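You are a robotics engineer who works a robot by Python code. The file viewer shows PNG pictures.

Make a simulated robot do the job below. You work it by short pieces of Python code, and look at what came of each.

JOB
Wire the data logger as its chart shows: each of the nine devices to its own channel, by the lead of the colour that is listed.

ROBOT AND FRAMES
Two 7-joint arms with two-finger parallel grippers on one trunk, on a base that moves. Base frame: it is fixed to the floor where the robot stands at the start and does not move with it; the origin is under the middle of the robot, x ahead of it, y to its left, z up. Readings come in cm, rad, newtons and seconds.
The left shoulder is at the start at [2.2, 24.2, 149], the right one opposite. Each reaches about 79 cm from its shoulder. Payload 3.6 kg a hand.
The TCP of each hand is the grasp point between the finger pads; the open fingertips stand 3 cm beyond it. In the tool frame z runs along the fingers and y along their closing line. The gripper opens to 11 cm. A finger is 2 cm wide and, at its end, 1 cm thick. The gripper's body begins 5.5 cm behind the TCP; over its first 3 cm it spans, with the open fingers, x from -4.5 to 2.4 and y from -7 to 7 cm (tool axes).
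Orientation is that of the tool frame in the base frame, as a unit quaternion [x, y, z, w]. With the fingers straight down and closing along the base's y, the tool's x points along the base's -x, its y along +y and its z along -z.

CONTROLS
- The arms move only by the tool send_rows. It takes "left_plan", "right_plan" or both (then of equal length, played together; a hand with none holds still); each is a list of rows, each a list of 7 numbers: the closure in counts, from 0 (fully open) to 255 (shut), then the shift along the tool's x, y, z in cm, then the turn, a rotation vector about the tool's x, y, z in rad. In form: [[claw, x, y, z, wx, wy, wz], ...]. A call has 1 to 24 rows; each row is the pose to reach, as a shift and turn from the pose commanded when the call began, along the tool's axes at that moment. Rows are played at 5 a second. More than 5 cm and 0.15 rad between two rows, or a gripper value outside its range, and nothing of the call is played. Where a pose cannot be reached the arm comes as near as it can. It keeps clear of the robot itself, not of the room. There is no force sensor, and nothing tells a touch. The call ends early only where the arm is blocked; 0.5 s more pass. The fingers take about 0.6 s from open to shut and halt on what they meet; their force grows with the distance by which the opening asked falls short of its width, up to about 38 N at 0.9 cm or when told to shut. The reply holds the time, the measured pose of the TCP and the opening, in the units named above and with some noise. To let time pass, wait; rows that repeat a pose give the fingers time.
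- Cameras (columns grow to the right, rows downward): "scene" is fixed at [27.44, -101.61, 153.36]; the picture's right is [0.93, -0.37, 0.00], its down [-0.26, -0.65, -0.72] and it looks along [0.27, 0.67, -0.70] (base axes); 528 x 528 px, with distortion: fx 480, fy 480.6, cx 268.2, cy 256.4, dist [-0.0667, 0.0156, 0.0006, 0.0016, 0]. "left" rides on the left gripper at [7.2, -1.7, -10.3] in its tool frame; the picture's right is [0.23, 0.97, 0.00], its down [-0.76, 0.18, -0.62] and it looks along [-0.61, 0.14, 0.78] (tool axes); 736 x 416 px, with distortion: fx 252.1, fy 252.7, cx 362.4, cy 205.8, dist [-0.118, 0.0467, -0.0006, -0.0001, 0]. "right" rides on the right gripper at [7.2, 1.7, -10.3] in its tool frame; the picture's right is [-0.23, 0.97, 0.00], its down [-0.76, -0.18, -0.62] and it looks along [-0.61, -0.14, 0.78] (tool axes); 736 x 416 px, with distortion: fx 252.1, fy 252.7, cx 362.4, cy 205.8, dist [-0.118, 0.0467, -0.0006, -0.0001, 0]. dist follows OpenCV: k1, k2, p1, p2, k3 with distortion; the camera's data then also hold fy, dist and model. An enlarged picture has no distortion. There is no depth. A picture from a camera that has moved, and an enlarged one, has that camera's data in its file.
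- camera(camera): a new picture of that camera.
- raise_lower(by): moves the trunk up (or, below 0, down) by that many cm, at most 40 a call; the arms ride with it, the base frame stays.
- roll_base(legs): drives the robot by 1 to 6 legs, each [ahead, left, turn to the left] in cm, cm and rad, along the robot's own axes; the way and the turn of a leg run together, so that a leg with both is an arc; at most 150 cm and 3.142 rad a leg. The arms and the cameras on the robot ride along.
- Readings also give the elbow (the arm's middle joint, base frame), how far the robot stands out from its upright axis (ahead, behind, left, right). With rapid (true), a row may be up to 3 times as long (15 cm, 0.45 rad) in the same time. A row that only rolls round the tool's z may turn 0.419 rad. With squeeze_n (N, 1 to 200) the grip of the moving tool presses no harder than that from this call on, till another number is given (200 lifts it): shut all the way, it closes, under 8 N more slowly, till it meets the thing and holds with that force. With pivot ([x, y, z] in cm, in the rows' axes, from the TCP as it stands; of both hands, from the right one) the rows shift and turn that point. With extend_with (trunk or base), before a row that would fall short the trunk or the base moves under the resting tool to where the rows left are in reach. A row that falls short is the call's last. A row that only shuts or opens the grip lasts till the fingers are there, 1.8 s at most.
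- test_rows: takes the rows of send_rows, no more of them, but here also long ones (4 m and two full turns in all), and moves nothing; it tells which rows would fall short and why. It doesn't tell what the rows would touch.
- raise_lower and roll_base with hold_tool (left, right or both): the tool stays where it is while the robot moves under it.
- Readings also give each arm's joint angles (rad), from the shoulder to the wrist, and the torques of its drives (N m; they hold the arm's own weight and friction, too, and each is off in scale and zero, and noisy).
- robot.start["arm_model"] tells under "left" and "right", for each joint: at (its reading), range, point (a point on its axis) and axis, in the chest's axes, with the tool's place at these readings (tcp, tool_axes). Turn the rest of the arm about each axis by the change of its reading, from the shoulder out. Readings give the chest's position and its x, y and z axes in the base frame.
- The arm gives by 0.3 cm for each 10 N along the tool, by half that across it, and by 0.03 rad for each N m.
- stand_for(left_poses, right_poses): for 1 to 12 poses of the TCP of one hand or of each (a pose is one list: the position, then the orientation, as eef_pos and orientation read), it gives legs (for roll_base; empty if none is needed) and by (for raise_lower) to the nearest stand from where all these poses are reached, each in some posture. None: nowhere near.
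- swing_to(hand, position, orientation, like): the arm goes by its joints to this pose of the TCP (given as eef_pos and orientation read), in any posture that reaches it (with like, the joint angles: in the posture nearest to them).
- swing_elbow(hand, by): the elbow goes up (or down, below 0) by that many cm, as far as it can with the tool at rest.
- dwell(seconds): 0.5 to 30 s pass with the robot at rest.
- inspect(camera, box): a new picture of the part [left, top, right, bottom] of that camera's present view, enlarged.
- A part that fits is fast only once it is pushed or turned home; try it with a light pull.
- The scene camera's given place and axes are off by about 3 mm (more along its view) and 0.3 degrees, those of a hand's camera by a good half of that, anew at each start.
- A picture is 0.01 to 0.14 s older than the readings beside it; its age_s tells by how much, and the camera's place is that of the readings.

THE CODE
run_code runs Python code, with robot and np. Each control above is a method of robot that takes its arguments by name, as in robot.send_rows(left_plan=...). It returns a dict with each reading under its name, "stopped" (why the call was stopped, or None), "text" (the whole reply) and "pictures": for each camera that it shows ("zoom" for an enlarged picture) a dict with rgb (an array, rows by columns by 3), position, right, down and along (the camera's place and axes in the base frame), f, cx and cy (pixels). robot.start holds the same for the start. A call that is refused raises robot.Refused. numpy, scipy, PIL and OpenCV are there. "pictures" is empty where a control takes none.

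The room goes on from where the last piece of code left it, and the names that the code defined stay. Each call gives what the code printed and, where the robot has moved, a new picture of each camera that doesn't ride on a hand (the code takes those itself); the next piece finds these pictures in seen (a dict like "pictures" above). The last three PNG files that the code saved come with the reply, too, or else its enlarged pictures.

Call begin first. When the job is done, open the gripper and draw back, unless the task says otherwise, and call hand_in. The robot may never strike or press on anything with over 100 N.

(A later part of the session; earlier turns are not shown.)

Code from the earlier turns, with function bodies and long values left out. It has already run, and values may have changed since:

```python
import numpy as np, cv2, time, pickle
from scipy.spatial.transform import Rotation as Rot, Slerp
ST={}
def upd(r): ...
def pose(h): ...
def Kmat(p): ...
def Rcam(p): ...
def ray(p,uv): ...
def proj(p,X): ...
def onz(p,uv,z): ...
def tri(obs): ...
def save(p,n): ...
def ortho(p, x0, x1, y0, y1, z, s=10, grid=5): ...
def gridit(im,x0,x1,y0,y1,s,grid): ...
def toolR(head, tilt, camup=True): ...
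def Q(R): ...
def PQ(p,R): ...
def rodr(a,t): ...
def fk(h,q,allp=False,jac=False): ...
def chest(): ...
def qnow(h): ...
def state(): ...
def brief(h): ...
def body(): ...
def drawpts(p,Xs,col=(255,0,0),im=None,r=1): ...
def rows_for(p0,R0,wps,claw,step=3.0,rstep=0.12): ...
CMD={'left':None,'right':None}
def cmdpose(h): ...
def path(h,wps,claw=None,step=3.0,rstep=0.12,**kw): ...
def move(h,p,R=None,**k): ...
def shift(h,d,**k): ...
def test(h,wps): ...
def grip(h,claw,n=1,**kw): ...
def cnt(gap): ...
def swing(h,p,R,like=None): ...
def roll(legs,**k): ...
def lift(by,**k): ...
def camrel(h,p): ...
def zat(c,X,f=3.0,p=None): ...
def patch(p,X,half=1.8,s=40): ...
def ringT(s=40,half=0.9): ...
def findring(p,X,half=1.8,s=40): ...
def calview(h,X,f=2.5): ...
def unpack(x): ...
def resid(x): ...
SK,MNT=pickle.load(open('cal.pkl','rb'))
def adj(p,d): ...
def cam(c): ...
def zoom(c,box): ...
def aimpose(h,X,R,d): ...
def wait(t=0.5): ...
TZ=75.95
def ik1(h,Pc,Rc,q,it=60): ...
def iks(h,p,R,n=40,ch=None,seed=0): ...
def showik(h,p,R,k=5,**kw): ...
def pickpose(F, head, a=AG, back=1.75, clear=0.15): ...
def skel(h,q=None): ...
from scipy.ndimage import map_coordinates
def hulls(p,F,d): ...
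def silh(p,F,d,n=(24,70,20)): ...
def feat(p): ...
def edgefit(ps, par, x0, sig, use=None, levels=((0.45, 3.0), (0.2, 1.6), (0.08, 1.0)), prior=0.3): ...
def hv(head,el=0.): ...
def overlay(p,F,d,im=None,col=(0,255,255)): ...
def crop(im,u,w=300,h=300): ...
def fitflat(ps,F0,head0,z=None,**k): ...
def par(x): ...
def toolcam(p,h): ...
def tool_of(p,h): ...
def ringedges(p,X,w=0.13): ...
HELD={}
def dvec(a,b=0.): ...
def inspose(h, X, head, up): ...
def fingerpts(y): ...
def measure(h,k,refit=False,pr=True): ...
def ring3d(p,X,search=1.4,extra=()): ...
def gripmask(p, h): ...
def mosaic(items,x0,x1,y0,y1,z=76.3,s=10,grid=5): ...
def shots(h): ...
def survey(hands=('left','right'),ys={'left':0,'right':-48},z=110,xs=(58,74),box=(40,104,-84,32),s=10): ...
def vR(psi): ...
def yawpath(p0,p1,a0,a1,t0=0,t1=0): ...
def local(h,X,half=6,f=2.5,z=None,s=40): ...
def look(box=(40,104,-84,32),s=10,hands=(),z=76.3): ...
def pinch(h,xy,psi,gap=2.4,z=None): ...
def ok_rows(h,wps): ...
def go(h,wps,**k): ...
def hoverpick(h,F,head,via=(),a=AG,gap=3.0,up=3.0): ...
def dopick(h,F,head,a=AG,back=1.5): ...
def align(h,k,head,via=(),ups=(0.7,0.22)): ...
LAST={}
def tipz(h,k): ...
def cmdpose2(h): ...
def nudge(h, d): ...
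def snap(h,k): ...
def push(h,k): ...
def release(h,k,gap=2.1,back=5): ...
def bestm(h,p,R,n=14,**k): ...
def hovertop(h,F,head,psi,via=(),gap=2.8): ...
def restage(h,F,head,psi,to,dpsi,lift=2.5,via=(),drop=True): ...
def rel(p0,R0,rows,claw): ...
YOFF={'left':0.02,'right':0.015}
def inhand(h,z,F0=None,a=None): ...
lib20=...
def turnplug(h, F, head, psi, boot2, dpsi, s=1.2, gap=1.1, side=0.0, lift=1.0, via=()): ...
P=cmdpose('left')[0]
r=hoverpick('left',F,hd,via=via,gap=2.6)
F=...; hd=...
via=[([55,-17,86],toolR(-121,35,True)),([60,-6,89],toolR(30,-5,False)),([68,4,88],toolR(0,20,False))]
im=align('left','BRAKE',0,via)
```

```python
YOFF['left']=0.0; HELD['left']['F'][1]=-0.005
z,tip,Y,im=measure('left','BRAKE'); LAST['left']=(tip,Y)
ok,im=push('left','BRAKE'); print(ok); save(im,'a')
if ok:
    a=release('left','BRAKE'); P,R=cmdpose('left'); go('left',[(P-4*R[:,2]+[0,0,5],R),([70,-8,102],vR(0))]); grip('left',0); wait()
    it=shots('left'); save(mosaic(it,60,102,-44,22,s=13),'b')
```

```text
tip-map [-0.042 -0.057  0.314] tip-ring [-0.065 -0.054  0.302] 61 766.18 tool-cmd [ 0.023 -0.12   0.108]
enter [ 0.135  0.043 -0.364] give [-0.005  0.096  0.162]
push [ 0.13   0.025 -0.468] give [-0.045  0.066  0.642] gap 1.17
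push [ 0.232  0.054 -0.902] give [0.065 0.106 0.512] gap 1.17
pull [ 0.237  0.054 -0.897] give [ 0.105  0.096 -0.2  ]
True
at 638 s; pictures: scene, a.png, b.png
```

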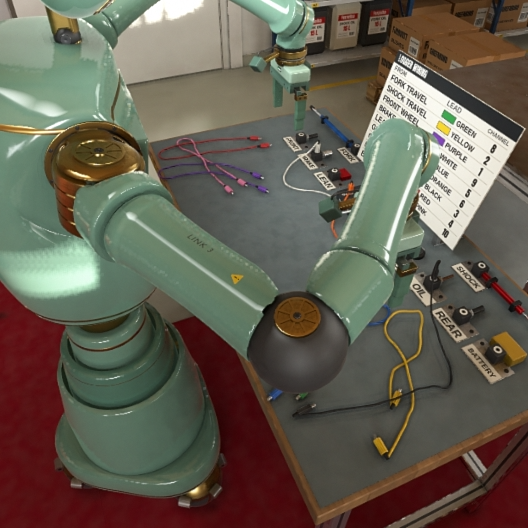

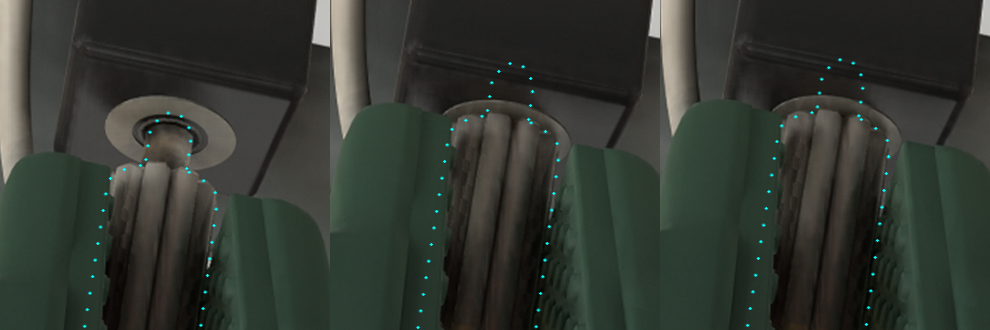

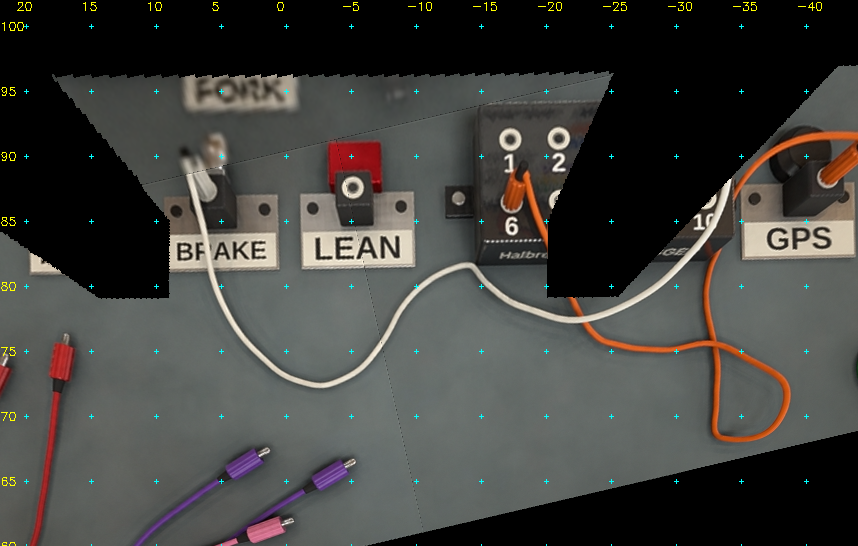

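```python
go('left',[([62,14,102],vR(0))])
go('right',[([70,-45,87],vR(0))],claw=cnt(6)); wait(); zz,im=local('right',np.array([72,-46,76.2]),half=6,f=2.0,s=32); save(im,'a')
```

```text
at 643 s; pictures: scene, a.png
```

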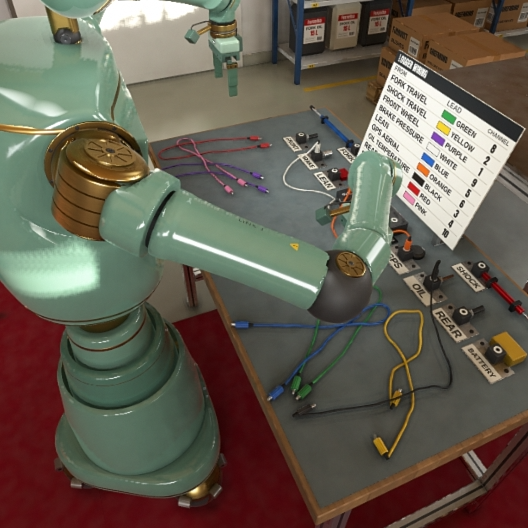

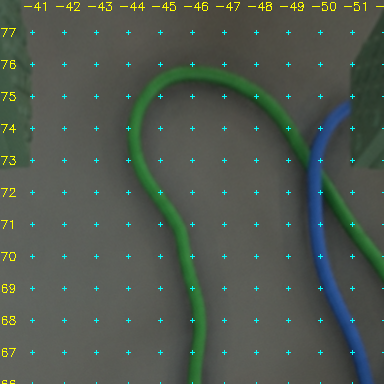

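```python
go('left',[([56,-4,100],toolR(-80,35,False))])
g=pinch('right',(73.6,-44.25),0,gap=2.2)
if g and g>0.15:
    ok=go('right',[([71,-46,88],None),([66,-49,100],toolR(10,15,False))],step=1.3); wait()
    a=zat('left',[62,-52,84],2.6)['rgb'][::-1,::-1]
    ok=ok and go('right',[([63,-50,113],toolR(15,35,False))],step=1.3); wait(); brief('right')
    b=zat('left',[62,-52,84],2.6)['rgb'][::-1,::-1]; save(np.vstack([a,b]),'a')
```

```text
at [ 73.63 -44.12  79.32]
gap 0.3
right p [ 63.   -49.83 113.41] z [ 0.55   0.149 -0.821] x [-0.794 -0.211 -0.57 ] gap 0.0 q [ 1.639  1.154 -1.063  2.363  1.96  -1.859  1.504] elbow [41.21, -77.26, 118.75]
at 658 s; pictures: scene, a.png
```

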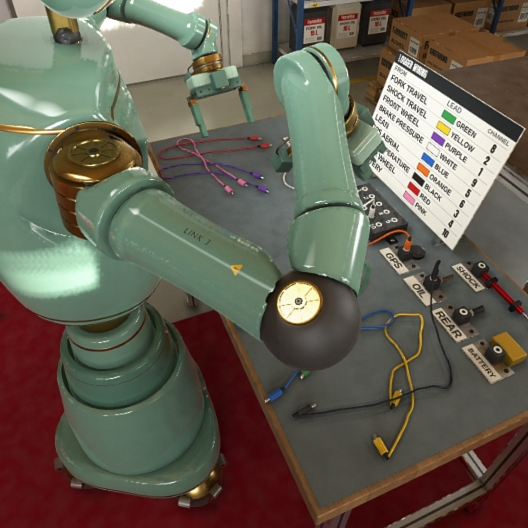

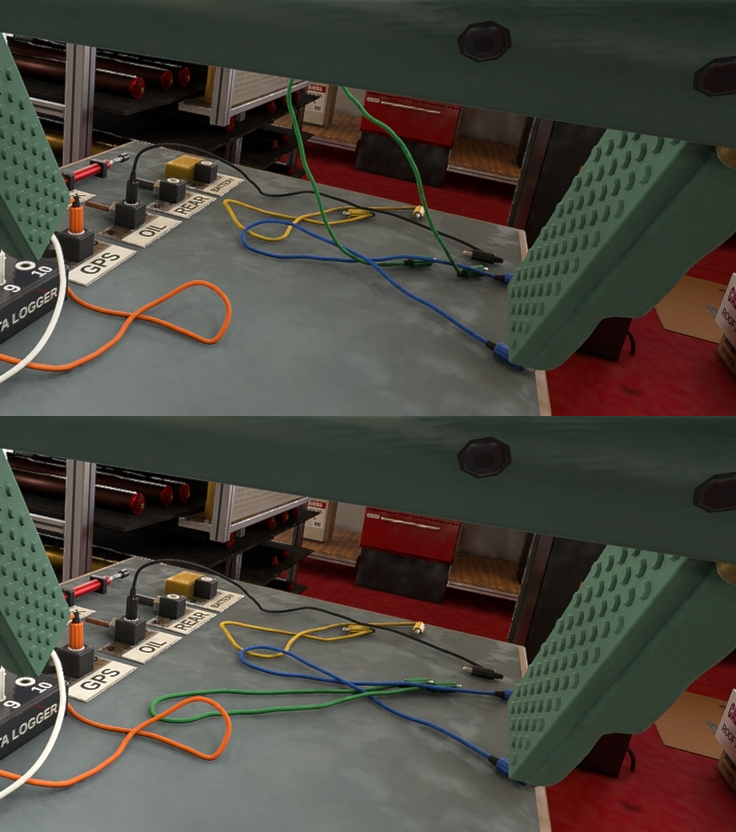

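```python
lib21=r'''
def pinch(h,xy,psi,gap=2.4,z=None):
    z=TZ+3.0 if z is None else z
    R=vR(psi)
    if not go(h,[([xy[0],xy[1],z+3],R),([xy[0],xy[1],z+1.0],R)],claw=cnt(gap)): return False
    wait(); e=pose(h)[0]-cmdpose(h)[0]
    move(h,[xy[0]-.6*e[0],xy[1]-.6*e[1],z-0.1-np.clip(e[2],-.1,.4)],R,step=0.6); wait()
    if pose(h)[0][2]>z+0.14: nudge(h,[0,0,-0.2]); wait()
    print('at',pose(h)[0],'cmd z',round(CMD[h][0][2],2))
    g=grip(h,255); print('gap',g); return g
'''
open('lib21.py','w').write(lib21); exec(lib21)
go('right',[([58,-50,98],vR(0))],claw=0); wait(); it=shots('right'); go('right',[([50,-52,98],vR(0))]); wait(); it+=shots('right'); save(mosaic(it,41,82,-72,-28,s=17),'a')
```

```text
right right hand would fall short: row 1 (row 1: joint 4 at its end (1 is at the shoulder); short by 0.4 cm and 0.0 rad; the last pose is in reach with the trunk moved by 5.0 cm; with extend_with the robot looks for a place from which the rows are in reach)
at 661 s; pictures: scene, a.png
```

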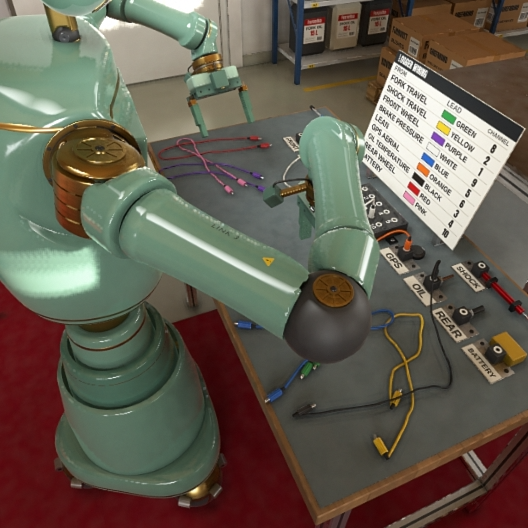

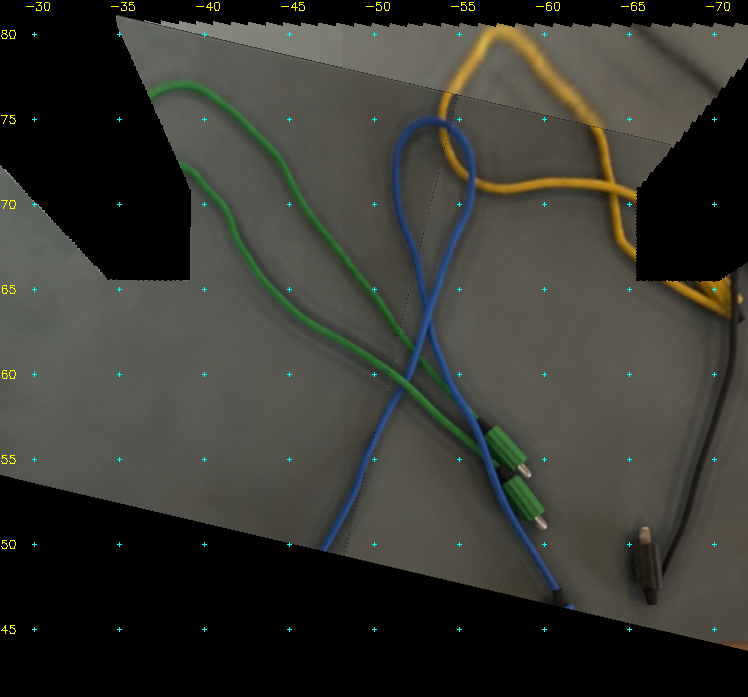

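```python
go('right',[([72,-44,88],vR(50))]); wait(); zz,im=local('right',np.array([75,-41,76.2]),half=5,f=2.0,s=32)
g_=zz['rgb'].astype(float)
def cablepos(zz,X,psi,col,z=76.2,w=2.0):
    # centre of a coloured cable across psi near X
    n=hv(psi+90); out=[]
    for a in(-.8,0,.8):
        ts=np.arange(-w,w,.02); P=np.r_[X[:2],z]+a*hv(psi)+np.outer(ts,n); u=proj(zz,P)
        v=np.stack([map_coordinates(zz['rgb'][:,:,c].astype(float),[u[:,1],u[:,0]],order=1) for c in range(3)],1)
        sc=col(v); k=sc>0.6*sc.max(); out.append(ts[k].mean())
    print('cable offsets',np.round(out,2)); return np.array(X[:2])+np.mean(out)*n[:2], psi+np.degrees(np.arctan2(out[2]-out[0],1.6))
xy,ps=cablepos(zz,(75.3,-41.7),50,lambda v:v[:,1]-(v[:,0]+v[:,2])/2); print(xy,ps)
g=pinch('right',xy,ps,gap=2.0)
if g and g>0.15:
    ok=go('right',[([72,-44,88],None),([66,-48,100],toolR(30,15,False))],step=1.3); wait(); print(ST['right_finger_gap'])
    a=zat('left',[62,-52,84],2.6)['rgb'][::-1,::-1]
    ok=ok and go('right',[([64,-48,113],toolR(25,35,False))],step=1.3); wait(); brief('right')
    b=zat('left',[62,-52,84],2.6)['rgb'][::-1,::-1]; save(np.vstack([a,b]),'a')
```

```text
cable offsets [0.06 0.   0.02]
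[ 75.28  -41.683] 48.56790381583535
at [ 75.25 -41.68  79.1 ] cmd z 78.35
gap 0.84
0.01
right p [ 63.98 -48.04 113.02] z [ 0.519  0.241 -0.82 ] x [-0.745 -0.342 -0.572] gap 0.01 q [ 1.485  1.091 -0.918  2.314  1.958 -1.841  1.307] elbow [42.49, -76.58, 116.44]
at 676 s; pictures: scene, a.png
```

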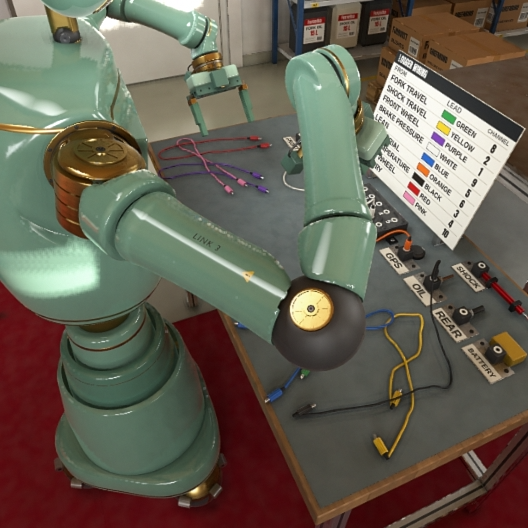

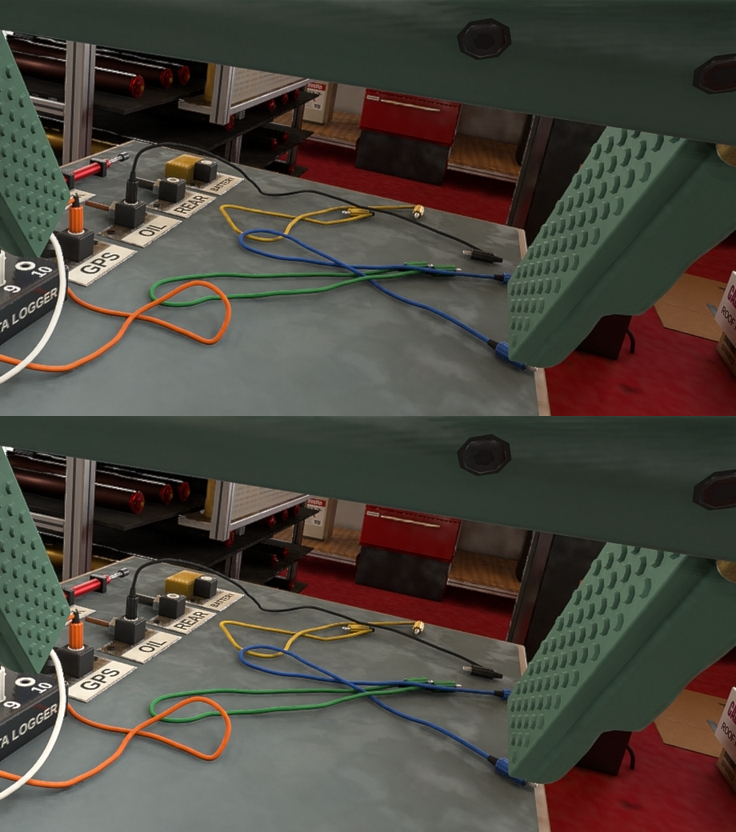

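```python
lib21=r'''
def pinch(h,xy,psi,gap=2.4,z=79.05,maxgap=0.38):
    R=vR(psi)
    if not go(h,[([xy[0],xy[1],z+3],R),([xy[0],xy[1],z+0.7],R)],claw=cnt(gap)): return False
    wait(0.8); e=pose(h)[0]-cmdpose(h)[0]
    move(h,[xy[0]-.6*e[0],xy[1]-.6*e[1],z-np.clip(0.8*e[2],-.1,.35)],R,step=0.6); wait()
    print('at',pose(h)[0],'cmd z',round(CMD[h][0][2],2))
    g=grip(h,255); wait(); g=ST[h+'_finger_gap']
    for i in range(2):
        if g>maxgap: nudge(h,[0,0,0.1]); wait(0.8); g=ST[h+'_finger_gap']
    print('gap',g,'z',pose(h)[0][2]); return g if 0.15<g<=maxgap else False
def cablepos(zz,X,psi,col,z=76.2,w=2.0):
    n=hv(psi+90); out=[]
    for a in(-.8,0,.8):
        ts=np.arange(-w,w,.02); P=np.r_[X[:2],z]+a*hv(psi)+np.outer(ts,n); u=proj(zz,P)
        v=np.stack([map_coordinates(zz['rgb'][:,:,c].astype(float),[u[:,1],u[:,0]],order=1) for c in range(3)],1)
        sc=col(v); k=sc>0.6*sc.max(); out.append(ts[k].mean())
    print('cable offsets',np.round(out,2)); return np.array(X[:2])+np.mean(out)*n[:2], psi+np.degrees(np.arctan2(out[2]-out[0],1.6))
'''
open('lib21.py','w').write(lib21); exec(lib21)
go('right',[([72,-44,88],vR(50))],claw=cnt(6)); wait(); zz=zat('right',[75,-41,76.2],2)
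xy,ps=cablepos(zz,(75.3,-41.7),50,lambda v:v[:,1]-(v[:,0]+v[:,2])/2); print(xy,ps)
g=pinch('right',xy,ps,gap=2.0)
if g:
    ok=go('right',[([72,-44,88],None),([66,-48,100],toolR(30,15,False))],step=1.3); wait(); print(ST['right_finger_gap'])
    a=zat('left',[62,-52,84],2.6)['rgb'][::-1,::-1]
    ok=ok and ST['right_finger_gap']>.15 and go('right',[([64,-48,113],toolR(25,35,False))],step=1.3); wait(); brief('right')
    b=zat('left',[62,-52,84],2.6)['rgb'][::-1,::-1]; save(np.vstack([a,b]),'a')
```

```text
cable offsets [-0.06 -0.1  -0.06]
[ 75.356 -41.747] 50.0
at [ 75.31 -41.77  79.09] cmd z 79.07
gap 0.26 z 79.16
0.26
right p [ 63.88 -48.18 112.82] z [ 0.522  0.243 -0.817] x [-0.743 -0.341 -0.576] gap 0.26 q [ 1.494  1.101 -0.929  2.318  1.955 -1.822  1.297] elbow [42.58, -76.51, 116.28]
at 693 s; pictures: scene, a.png
```

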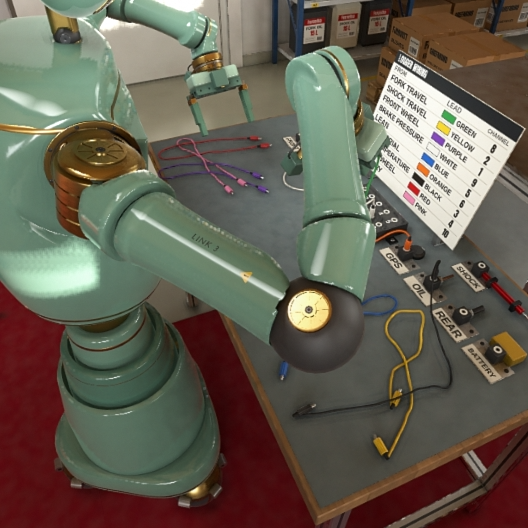

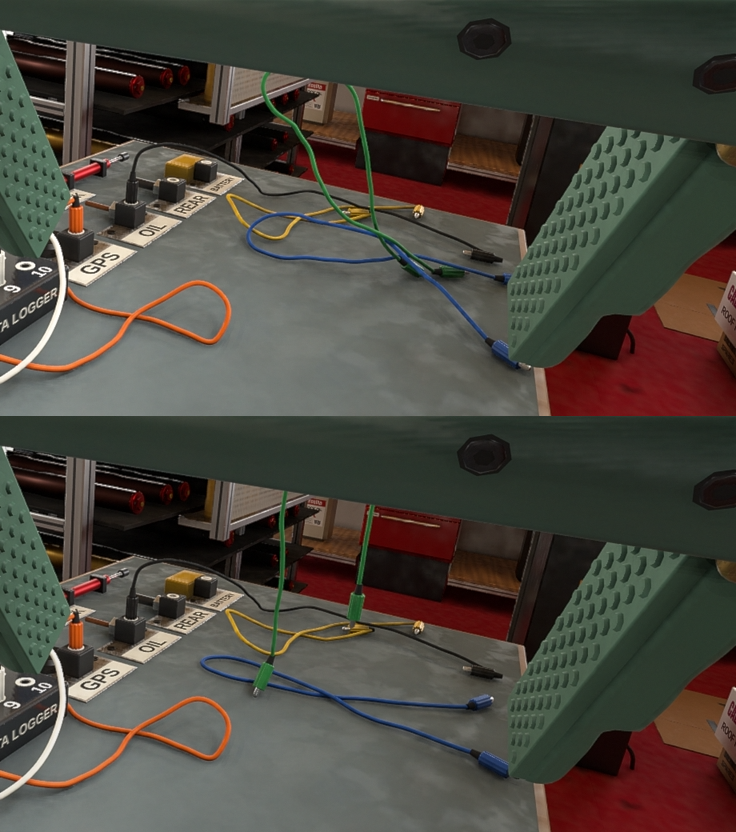

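```python
go('left',[([60,20,102],vR(0))])
ok=go('right',[([64,-46,119],toolR(30,45,False)),([68,-14,119],toolR(45,50,False))],step=1.3); wait(2)
ok=ok and go('right',[([68,-14,111],toolR(45,40,False)),([63,-20,101],toolR(45,25,False)),([54,-31,88],toolR(45,10,False)),([48,-39,80.5],toolR(45,0,False))],step=1.2); wait()
if ok:
    move('right',[48,-39,79.5]); grip('right',cnt(3.5)); go('right',[([48,-39,86],None),([56,-26,98],vR(10))]); grip('right',0); wait()
    it=shots('right'); save(mosaic(it,44,80,-46,-2,s=16),'a')
```

```text
at 726 s; pictures: scene, a.png
```

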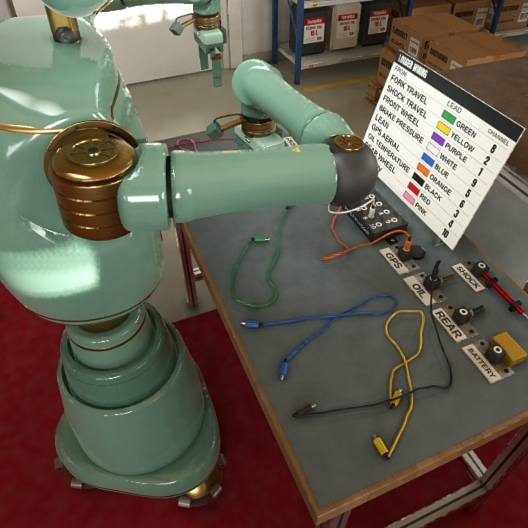

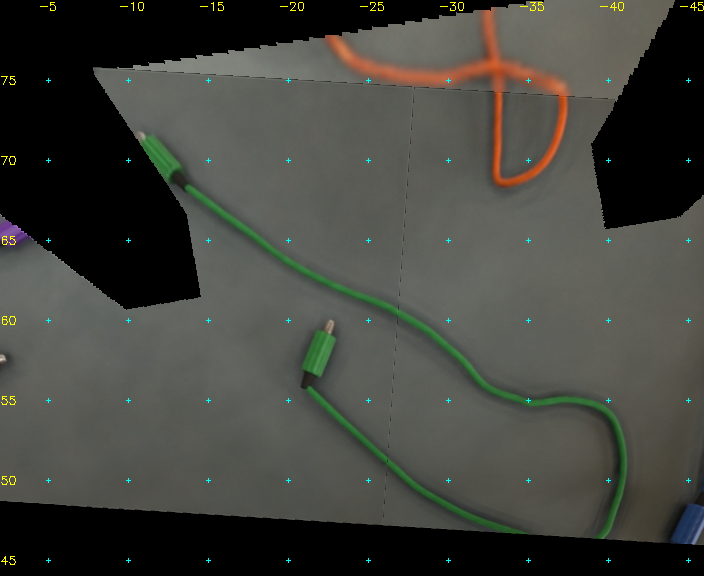

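```python
go('right',[([62,-45,98],vR(10))])
FA,hA=np.array([71.2,-11.1,76.58]),42; FB,hB=np.array([59.2,-22.5,76.58]),-20
for h,F,hd in(('left',FB,hB),('left',FA,hA),('right',FA,hA),('right',FB,hB)):
    p,R=pickpose(F,hd,back=1.5,clear=0); P=cmdpose(h)[0]; a0=0 if h=='left' else 10; a1=hd-180 if h=='left' else hd+180
    print(h,hd,test(h,yawpath(P,p+[0,0,12],a0,a1,0,-20)+[(p+[0,0,5],R),(p,R)]))
HELD['left']=dict(F=np.array([.43,0,3.79]),a=35.)
for hd in(-25,-15):
    p,R=inspose('left',SK['FORK'],hd,-1.6); print(p,robot.stand_for(left_poses=[PQ(p,R),PQ(p+[0,0,4],R)])['text'])
```

```text
left -20 every row is in reach
left 42 every row is in reach
right 42 every row is in reach
right -20 every row is in reach
[96.545  4.55  81.495] legs: [[7.5, 0.0, 0.0], [0.0, 0.0, -0.262]]
by: -10.0
[96.436  4.252 81.495] legs: [[7.5, 0.0, 0.0], [0.0, 0.0, -0.262]]
by: -10.0
at 728 s; pictures: scene
```

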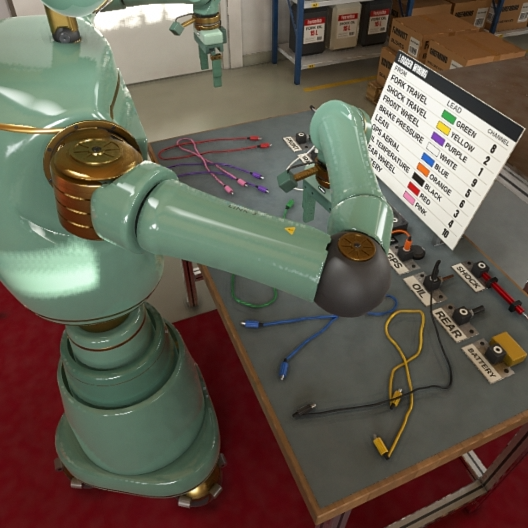

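```python
def via_pick(h,F,hd,a0,a1,up=12):
    p,R=pickpose(F,hd,back=1.5,clear=0); P=cmdpose(h)[0]
    return yawpath(P,p+[0,0,up],a0,a1,0,-20)
def via_ins(h,hd,a0,mid,end,a1):
    P=cmdpose(h)[0]
    return [(P+[0,0,6],toolR(hd,35,True)),(np.array(mid,float),toolR(a0,-5,False))]+yawpath(mid,end,a0,a1,-5,15)
r=hoverpick('right',FA,hA,via=via_pick('right',FA,hA,10,222),gap=2.6)
if r:
    F,hd,im0=r
    im=dopick('right',F,hd); save(np.hstack([im0[:,168:568],im]),'a'); brief('right')
    if 1.05<ST['right_finger_gap']<1.25:
        im=align('right',8,0,via_ins('right',hd,hd+180,[68,-18,89],[74,-22,90],0))
        if im is not None: save(im,'b')
```

```text
fit [ 70.588 -11.158  76.58 ] 42.1 0.59 elbow [45.97, -50.4, 94.4] q [ 0.813  0.11  -1.314  1.484  0.297 -0.909 -2.126]
corner z 0.20 0.21 gap 1.14/1.14 inhand [0.433 0.013 3.791] ds -0.08 score 0.41
right p [ 68.19 -13.59  80.73] z [ 0.61   0.549 -0.572] x [0.426 0.381 0.82 ] gap 1.14 q [ 0.798  0.12  -1.326  1.487  0.265 -0.892 -2.11 ] elbow [45.67, -50.77, 94.23]
inhand [0.444 0.016 3.807] 0.48
tip-map [ 0.014 -0.067  1.393] tip-ring [-0.021 -0.153  1.501] 72 761.17 tool-cmd [ 0.012 -0.085 -0.088]
tip-map [-0.01   0.032  0.738] tip-ring [-0.027  0.017  0.713] 72 767.09 tool-cmd [-0.034 -0.123  0.057]
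tip-map [ 0.07  -0.003  0.342] tip-ring [-0.017  0.061  0.258] 65 764.75 tool-cmd [ 0.014 -0.144  0.153]
elbow [54.07, -45.59, 103.96] q [ 1.216 -0.047 -1.367  0.949  0.866 -1.346  1.504]
at 756 s; pictures: scene, a.png, b.png
```

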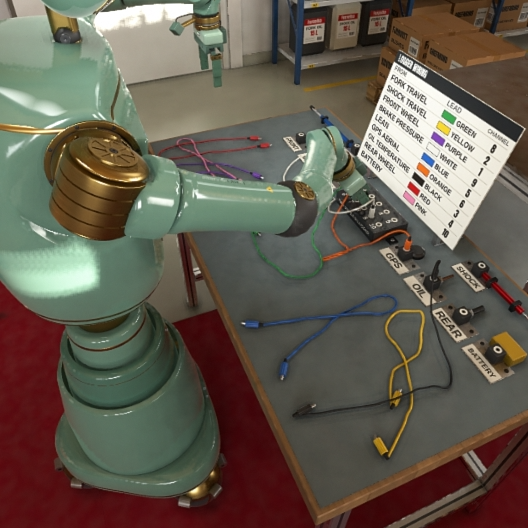

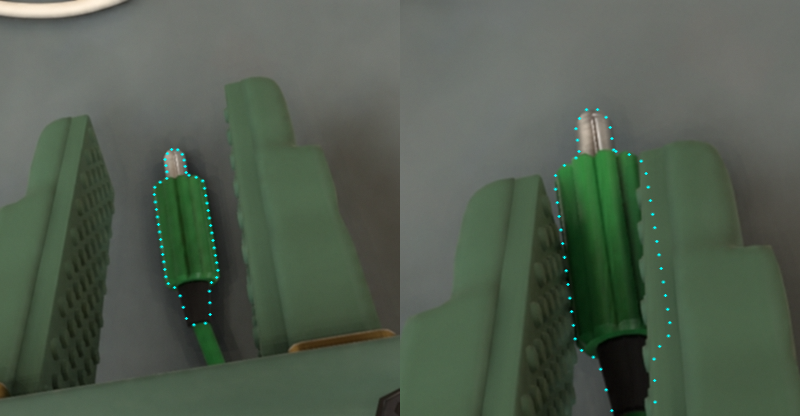

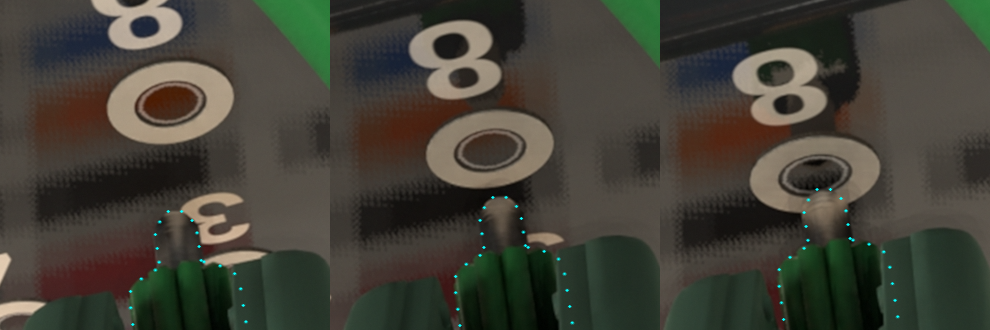

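```python
src=open('lib16.py').read().replace("+tv*TPL,a=a)","+tv*(TPL-0.6*np.clip((zc+zc2)/2-0.05,0,0.4)),a=a)")
open('lib16.py','w').write(src); i0=src.index('def dopick'); i1=src.index('def align'); exec(src[i0:i1])
HELD['right']['F']=HELD['right']['F']+0.09*np.array([-0.43,-0.1,0.9])
z,tip,Y,im=measure('right',8); LAST['right']=(tip,Y)
ok,im=push('right',8); print(ok); save(im,'a')
if ok:
    a=release('right',8); save(a,'b')
```

```text
tip-map [ 0.16  -0.015  0.301] tip-ring [0.07  0.043 0.221] 65 764.46 tool-cmd [ 0.025 -0.147  0.155]
enter [-0.094  0.01  -0.192] give [-0.1   -0.057  0.261]
push [-0.019  0.061 -0.391] give [-0.05   0.003  0.651] gap 1.14
push [ 0.061  0.089 -0.911] give [0.03  0.023 0.431] gap 1.14
push [ 0.041  0.099 -0.971] give [0.01  0.033 0.621] gap 1.14
pull [-0.022  0.009 -0.948] give [ 0.01  -0.067 -0.17 ]
True
at 766 s; pictures: scene, a.png, b.png
```

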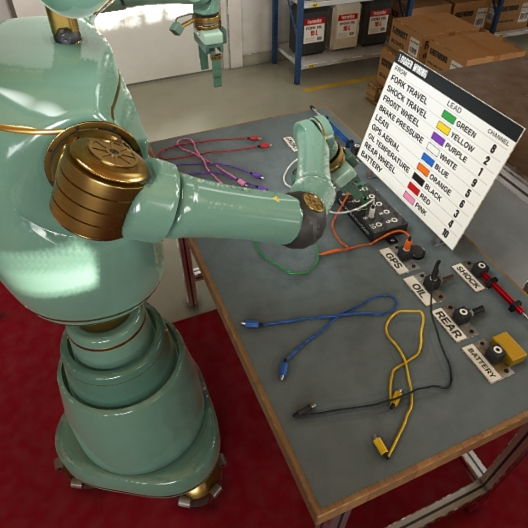

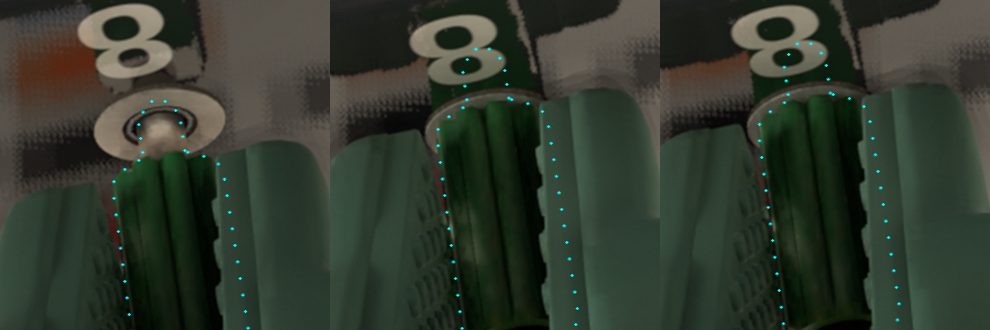

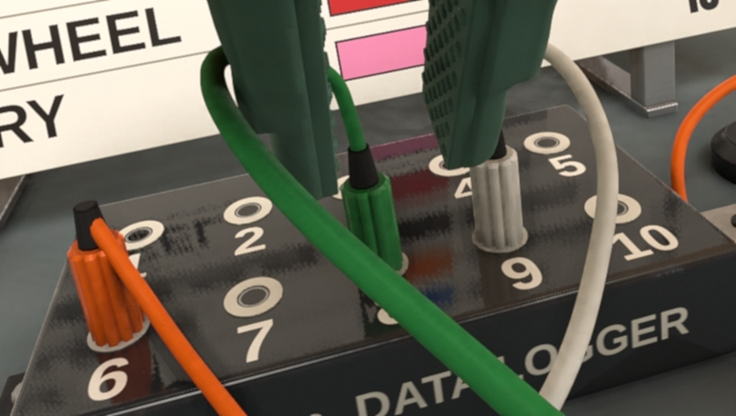

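```python
P,R=cmdpose('right'); go('right',[(P-4*R[:,2]+[0,0,5],R),([68,-27,102],vR(0))]); grip('right',0); wait()
it=shots('right'); go('right',[([58,-30,102],vR(0))]); wait(); it+=shots('right'); save(mosaic(it,46,94,-48,0,s=14),'a')
```

```text
at 771 s; pictures: scene, a.png
```

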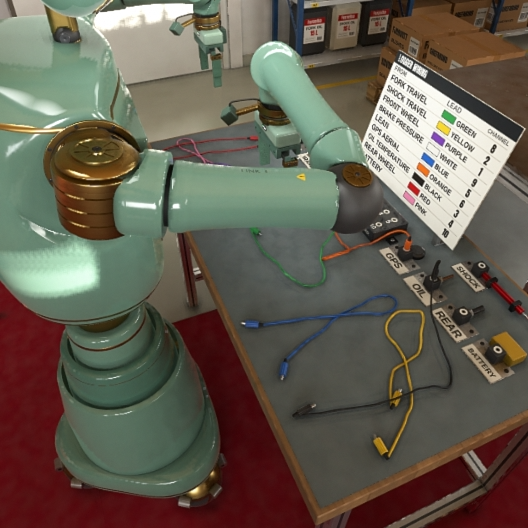

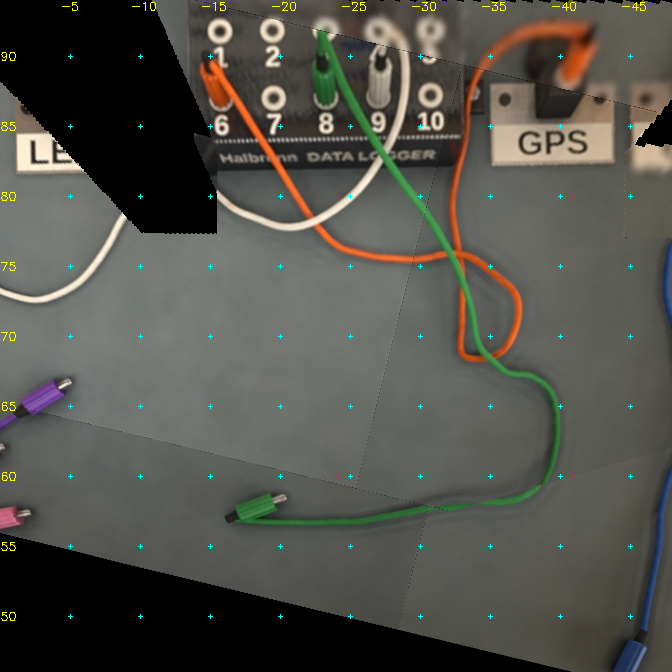

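```python
go('right',[([62,-60,102],vR(0))])
r=hovertop('left',np.array([58.2,-19.3,76.58]),-72,-72,via=[([58,-5,98],vR(-40))],gap=3.5)
if r:
    F,hd,im0=r
    r=turnplug('left',F,hd,hd,(64,-13),20-hd,s=1.25,gap=1.05,side=0.1)
    if r: F,hd,im=r; save(np.hstack([im0[:,168:568],im[:,168:568]]),'a')
```

```text
fit [ 58.245 -19.712  76.58 ] -69.5 0.63 q [ 1.511  0.421 -1.922  1.897  1.653 -1.457  0.74 ]
gap 0.39 z 0.03999999999999204
now [ 67.033 -11.971  76.58 ] 31.3 0.69
at 789 s; pictures: scene, a.png
```

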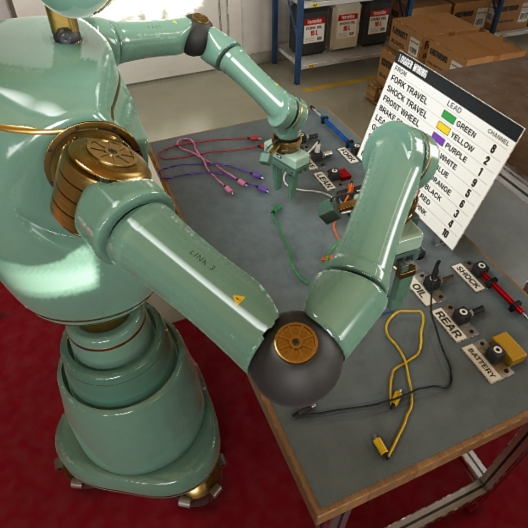

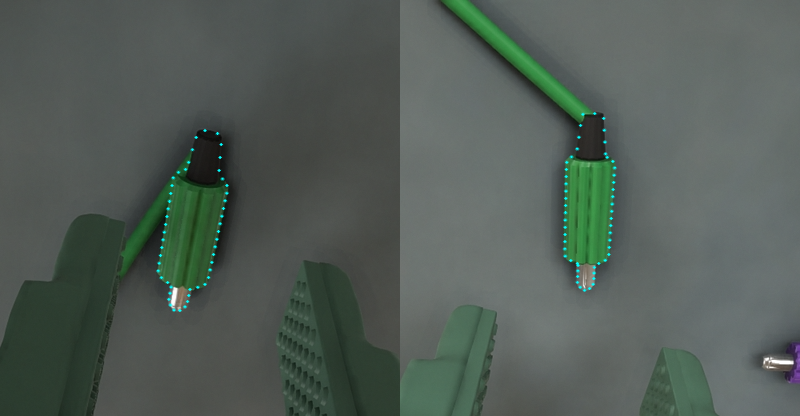

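```python
shift('left',[0,0,6])
r=hoverpick('left',F,hd,via=via_pick('left',F,hd,20,hd-180),gap=2.6)
if r:
    F,hd,im0=r
    im=dopick('left',F,hd); save(np.hstack([im0[:,168:568],im]),'a'); brief('left')
    print(go('left',via_ins('left',hd,hd-180,[65,-9,89],[68,-2,90],-25)))
wps=[([52,-48,92],toolR(20,-35,False))]
if go('right',wps): wait(); pr=cam('right'); save(pr,'b')
```

```text
fit [ 66.915 -11.969  76.58 ] 31.6 0.6 elbow [55.13, 2.65, 106.91] q [ 1.393  0.211 -2.136  1.831  1.288 -2.334  0.192]
corner z 0.08 0.00 gap 1.16/1.16 inhand [ 0.395 -0.008  3.737] ds -0.15 score 0.35
left p [ 64.21 -13.69  80.86] z [ 0.7    0.428 -0.572] x [0.485 0.304 0.82 ] gap 1.16 q [ 1.368  0.213 -2.138  1.806  1.251 -2.313  0.18 ] elbow [54.87, 2.8, 106.31]
True
at 813 s; pictures: scene, a.png, b.png
```

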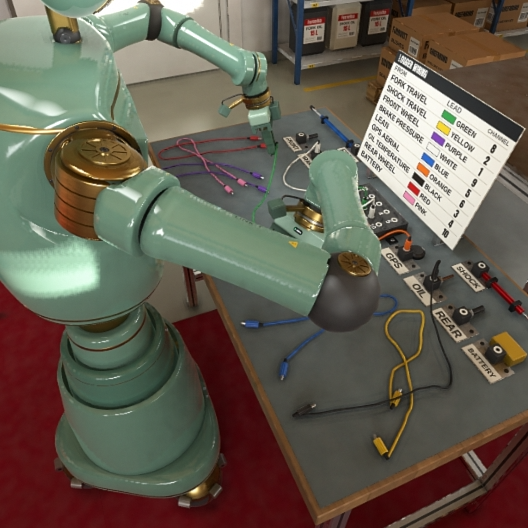

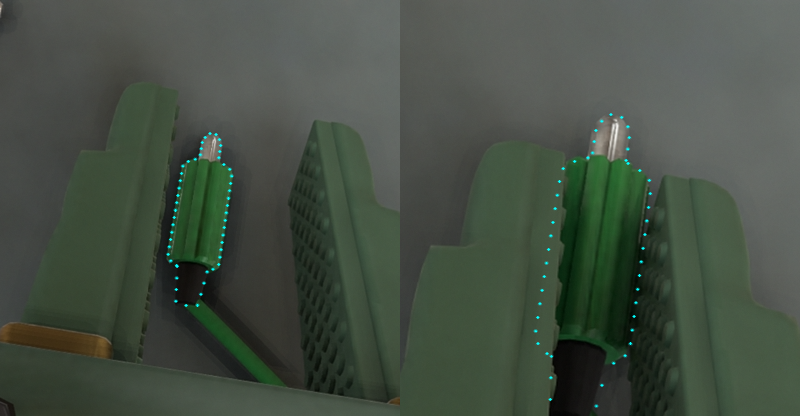

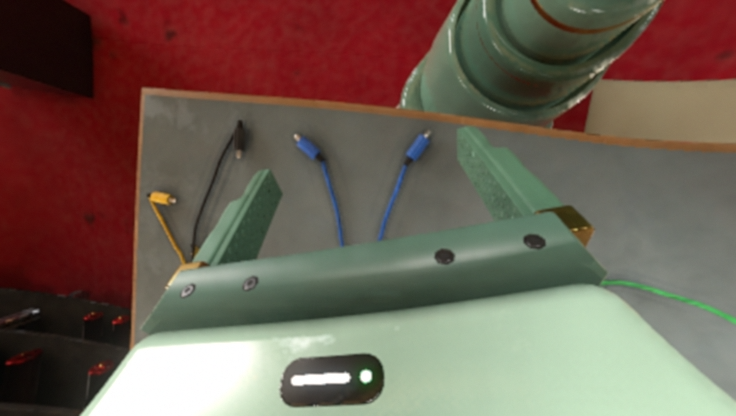

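```python
S=cam('scene')
for uv in [(163,260),(155,290),(140,312),(160,330),(180,365),(195,390)]:
    o,v=ray(S,uv); X=o+v*((-25.5-o[1])/v[1]); print(uv,X)
def chest_at(bx,by,dz):
    # from the readings so far: trunk lowered by dz (total from the start)
    t=np.interp(dz,[0,15,30,40],[0.007,0.0456,0.146,0.235]); x=np.interp(dz,[0,15,30,40],[0.3,1.8,5.35,8.6])
    return np.array([bx+x,by,149.35-dz]),Rot.from_rotvec([0,t,0]).as_matrix()
p,R=inspose('left',SK['FORK'],-25,-1.6)
for st in [(19,-18,38),(21,-18,38),(22,-16,35),(23,-16,32),(21,-16,41)]:
    ch=chest_at(*st); m,q=bestm('left',p,R,ch=ch); print(st,round(m,2),q)
```

```text
(163, 260) [ 34.114 -25.5    81.586]
(155, 290) [ 31.026 -25.5    73.309]
(140, 312) [ 26.572 -25.5    67.581]
(160, 330) [ 29.935 -25.5    59.202]
(180, 365) [ 32.751 -25.5    42.368]
(195, 390) [ 35.35  -25.5    27.782]
(19, -18, 38) 0.47 [ 1.447  0.269 -1.098  0.509  1.544 -1.019 -0.052]
(21, -18, 38) 0.76 [ 1.388  0.399 -1.125  0.794  1.478 -1.052  0.143]
(22, -16, 35) 0.68 [ 1.293  0.31  -1.012  0.711  1.358 -1.022  0.099]
(23, -16, 32) 0.54 [ 1.495  0.276 -1.944  0.578  2.14  -0.627 -0.097]
(21, -16, 41) 0.82 [ 1.426  0.423 -1.114  0.929  1.443 -1.145  0.295]
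at 813 s; pictures: none, as the robot has not moved
```

```python
go('right',[([62,-52,100],vR(0))])
r=roll([[2.5,7.5,0]],hold_tool='both'); r2=lift(-6,hold_tool='both')
if not r['stopped'] and not r2['stopped']:
    via=[([76,6,91],toolR(-25,25,False)),([88,9,90],toolR(-25,35,False))]
    im=align('left','FORK',-25,via)
    if im is not None: save(im,'a'); save(zoom('scene',[270,90,390,210]),'b')
```

```text
base [21.94, -18.26, -0.001] chest [26.91, -18.26, 119.15] [0.1469, -0.0007, 0.9891] travel [-30.1, 46.2] t 816.9
base [21.94, -18.27, -0.001] chest [29.02, -18.3, 113.1] [0.2064, -0.0007, 0.9785] travel [-24.1, 52.2] t 818.6
inhand [ 0.399 -0.015  3.742] 0.44
tip-map [-0.079  0.004  1.352] tip-ring [-0.122 -0.03   1.408] 72 763.04 tool-cmd [-0.093  0.018 -0.15 ]
tip-map [ 0.093 -0.009  0.685] tip-ring [0.035 0.059 0.689] 57 762.6 tool-cmd [-0.034 -0.032 -0.103]
tip-map [0.139 0.05  0.204] tip-ring [ 0.011 -0.013  0.186] 51 762.0 tool-cmd [ 0.048  0.096 -0.117]
elbow [58.95, 16.65, 103.86] q [ 1.468  0.443 -1.408  0.805  1.651 -0.916  0.14 ]
at 825 s; pictures: scene, a.png, b.png
```

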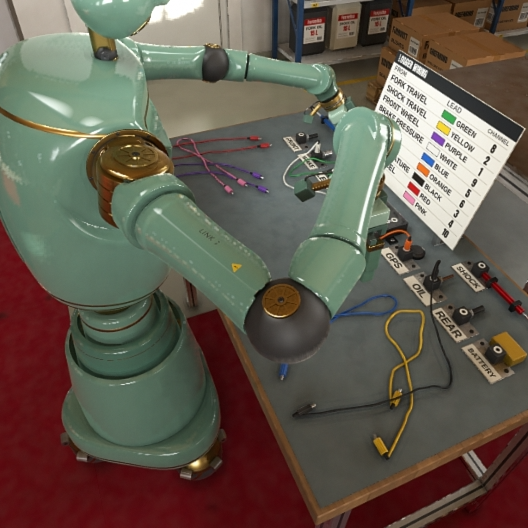

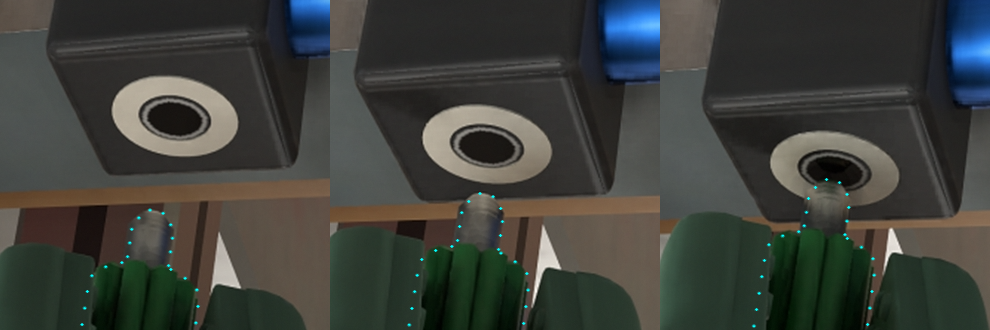

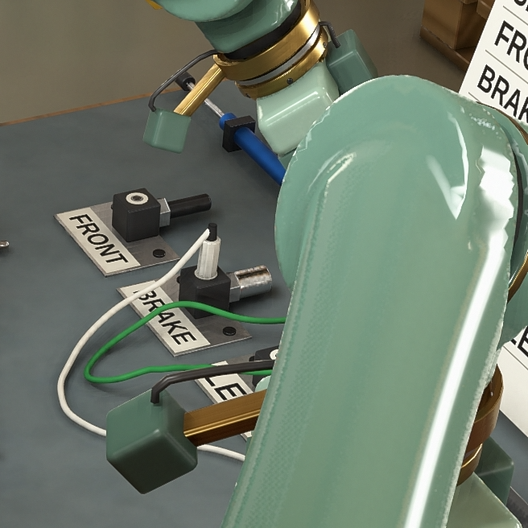

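```python
RADO=0.7645
z,tip,Y,im=measure('left','FORK'); LAST['left']=(tip,Y)
ok,im=push('left','FORK'); print(ok); save(im,'a')
if ok:
    a=release('left','FORK'); P,R=cmdpose('left'); go('left',[(P-4*R[:,2]+[0,0,5],R),([76,-6,102],toolR(0,5,False))]); grip('left',0); wait()
    it=shots('left'); save(mosaic(it,62,104,-44,22,s=13),'b')
```

```text
tip-map [0.14  0.051 0.216] tip-ring [ 0.026 -0.01   0.187] 49 760.53 tool-cmd [ 0.048  0.096 -0.105]
enter [ 0.035  0.052 -0.094] give [0.016 0.07  0.247]
not in
False
at 827 s; pictures: scene, a.png
```

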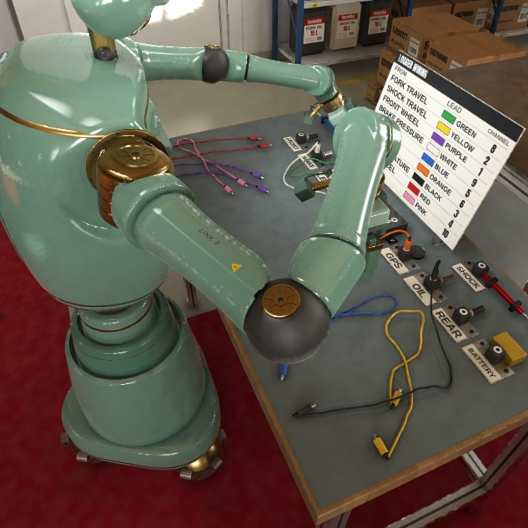

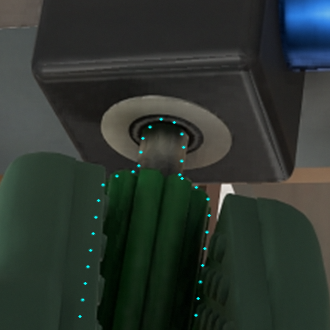

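```python
lib22=r'''
RADO=0.7645
G0={}
def push(h,k):
    tip,Y=LAST[h]; T=SK[k] if Y is None else Y; e=T-tip
    t,g0=tipz(h,k); G0[h]=g0; nudge(h,[e[0],e[1],0])
    nudge(h,[0,0,e[2]-0.45]); wait(); t,g=tipz(h,k); print('enter',t,'give',g-g0); im=snap(h,k)
    if t[2]>-0.08:
        print('not in'); return False,im
    ok,im2=push2(h,k); return ok,np.hstack([im,im2])
def push2(h,k):
    g0=G0[h]; seated=False; ims=[]
    for dz in (0.55,0.3,0.25,0.2,0.2):
        if not nudge(h,[0,0,-dz]): break
        wait(); t,g=tipz(h,k); print('push',t,'give',g-g0,'gap',ST[h+'_finger_gap'])
        if t[2]<-0.8 and (g-g0)[2]>0.5: seated=True; break
        if (g-g0)[2]>1.0: break
    ims.append(snap(h,k))
    nudge(h,[0,0,(g-g0)[2]+0.22]); wait(); t2,g2=tipz(h,k); print('pull',t2,'give',g2-g0); ims.append(snap(h,k))
    nudge(h,[(g2-g0)[0],(g2-g0)[1],-0.22])
    return seated and t2[2]<-0.75,np.hstack(ims)
'''
open('lib22.py','w').write(lib22); exec(lib22)
G0['left']=np.array([0.04,0.08,-0.08])
ok,im=push2('left','FORK'); print(ok); save(im,'a')
if ok:
    a=release('left','FORK'); P,R=cmdpose('left'); go('left',[(P-4*R[:,2]+[0,0,5],R),([76,-6,102],toolR(0,5,False))]); grip('left',0); wait()
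    it=shots('left'); save(mosaic(it,62,104,-44,22,s=13),'b')
```

```text
push [ 0.019  0.091 -0.43 ] give [-0.111  0.063  0.433] gap 1.16
push [ 0.038 -0.111 -0.481] give [-0.101 -0.167  0.683] gap 1.16
push [-0.035 -0.078 -0.854] give [-0.161 -0.117  0.563] gap 1.16
pull [-0.035 -0.07  -0.854] give [-0.121 -0.137 -0.2  ]
True
at 839 s; pictures: scene, a.png, b.png
```

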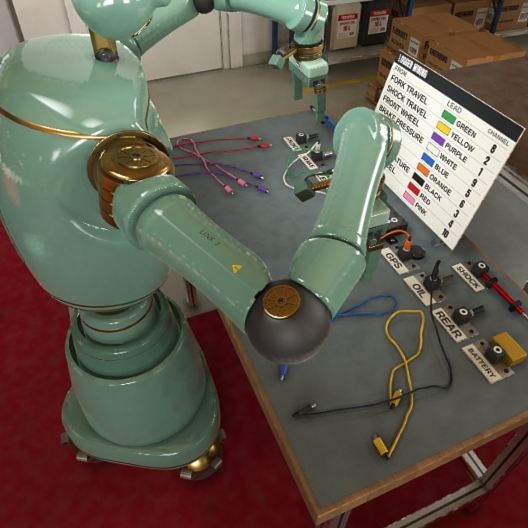

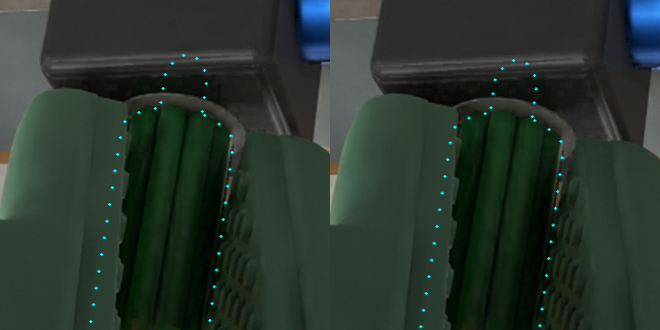

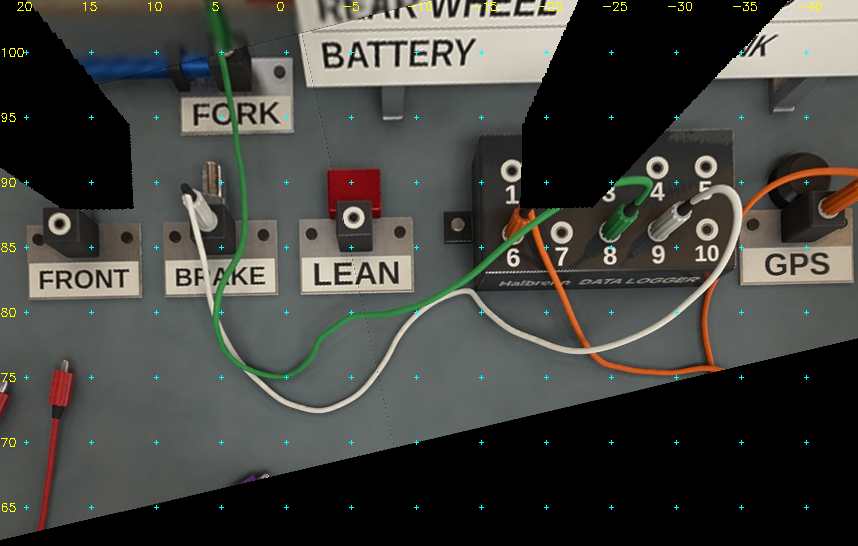

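```python
go('left',[([66,0,100],vR(0))])
lift(6,hold_tool='both'); roll([[-7,13,0]]); brief('left'); brief('right')
it=[]
for P in ([60,12,98],[50,16,96]):
    if go('left',[(P,vR(0))]): wait(); it+=shots('left')
save(mosaic(it,40,80,-8,34,s=20),'a')
```

```text
base [21.94, -18.27, -0.001] chest [26.92, -18.28, 119.1] [0.1475, -0.0006, 0.9891] travel [-30.1, 46.2] t 842.2
base [14.85, -4.94, -0.003] chest [19.81, -5.17, 119.01] [0.1474, 0.0, 0.9891] travel [-30.0, 46.3] t 844.0
left p [ 58.93  12.98 100.03] z [ 0.002  0.002 -1.   ] x [-1.     0.002 -0.002] gap 11.0 q [ 1.941  0.766 -1.841  1.998  2.178 -1.682  1.716] elbow [45.89, 38.67, 122.95]
right p [ 54.86 -39.29 100.26] z [ 0.002  0.004 -1.   ] x [-1.     0.004 -0.002] gap 10.96 q [ 1.375  1.265 -1.164  2.117  2.232 -2.079  1.536] elbow [33.36, -58.48, 115.56]
at 847 s; pictures: scene, a.png
```

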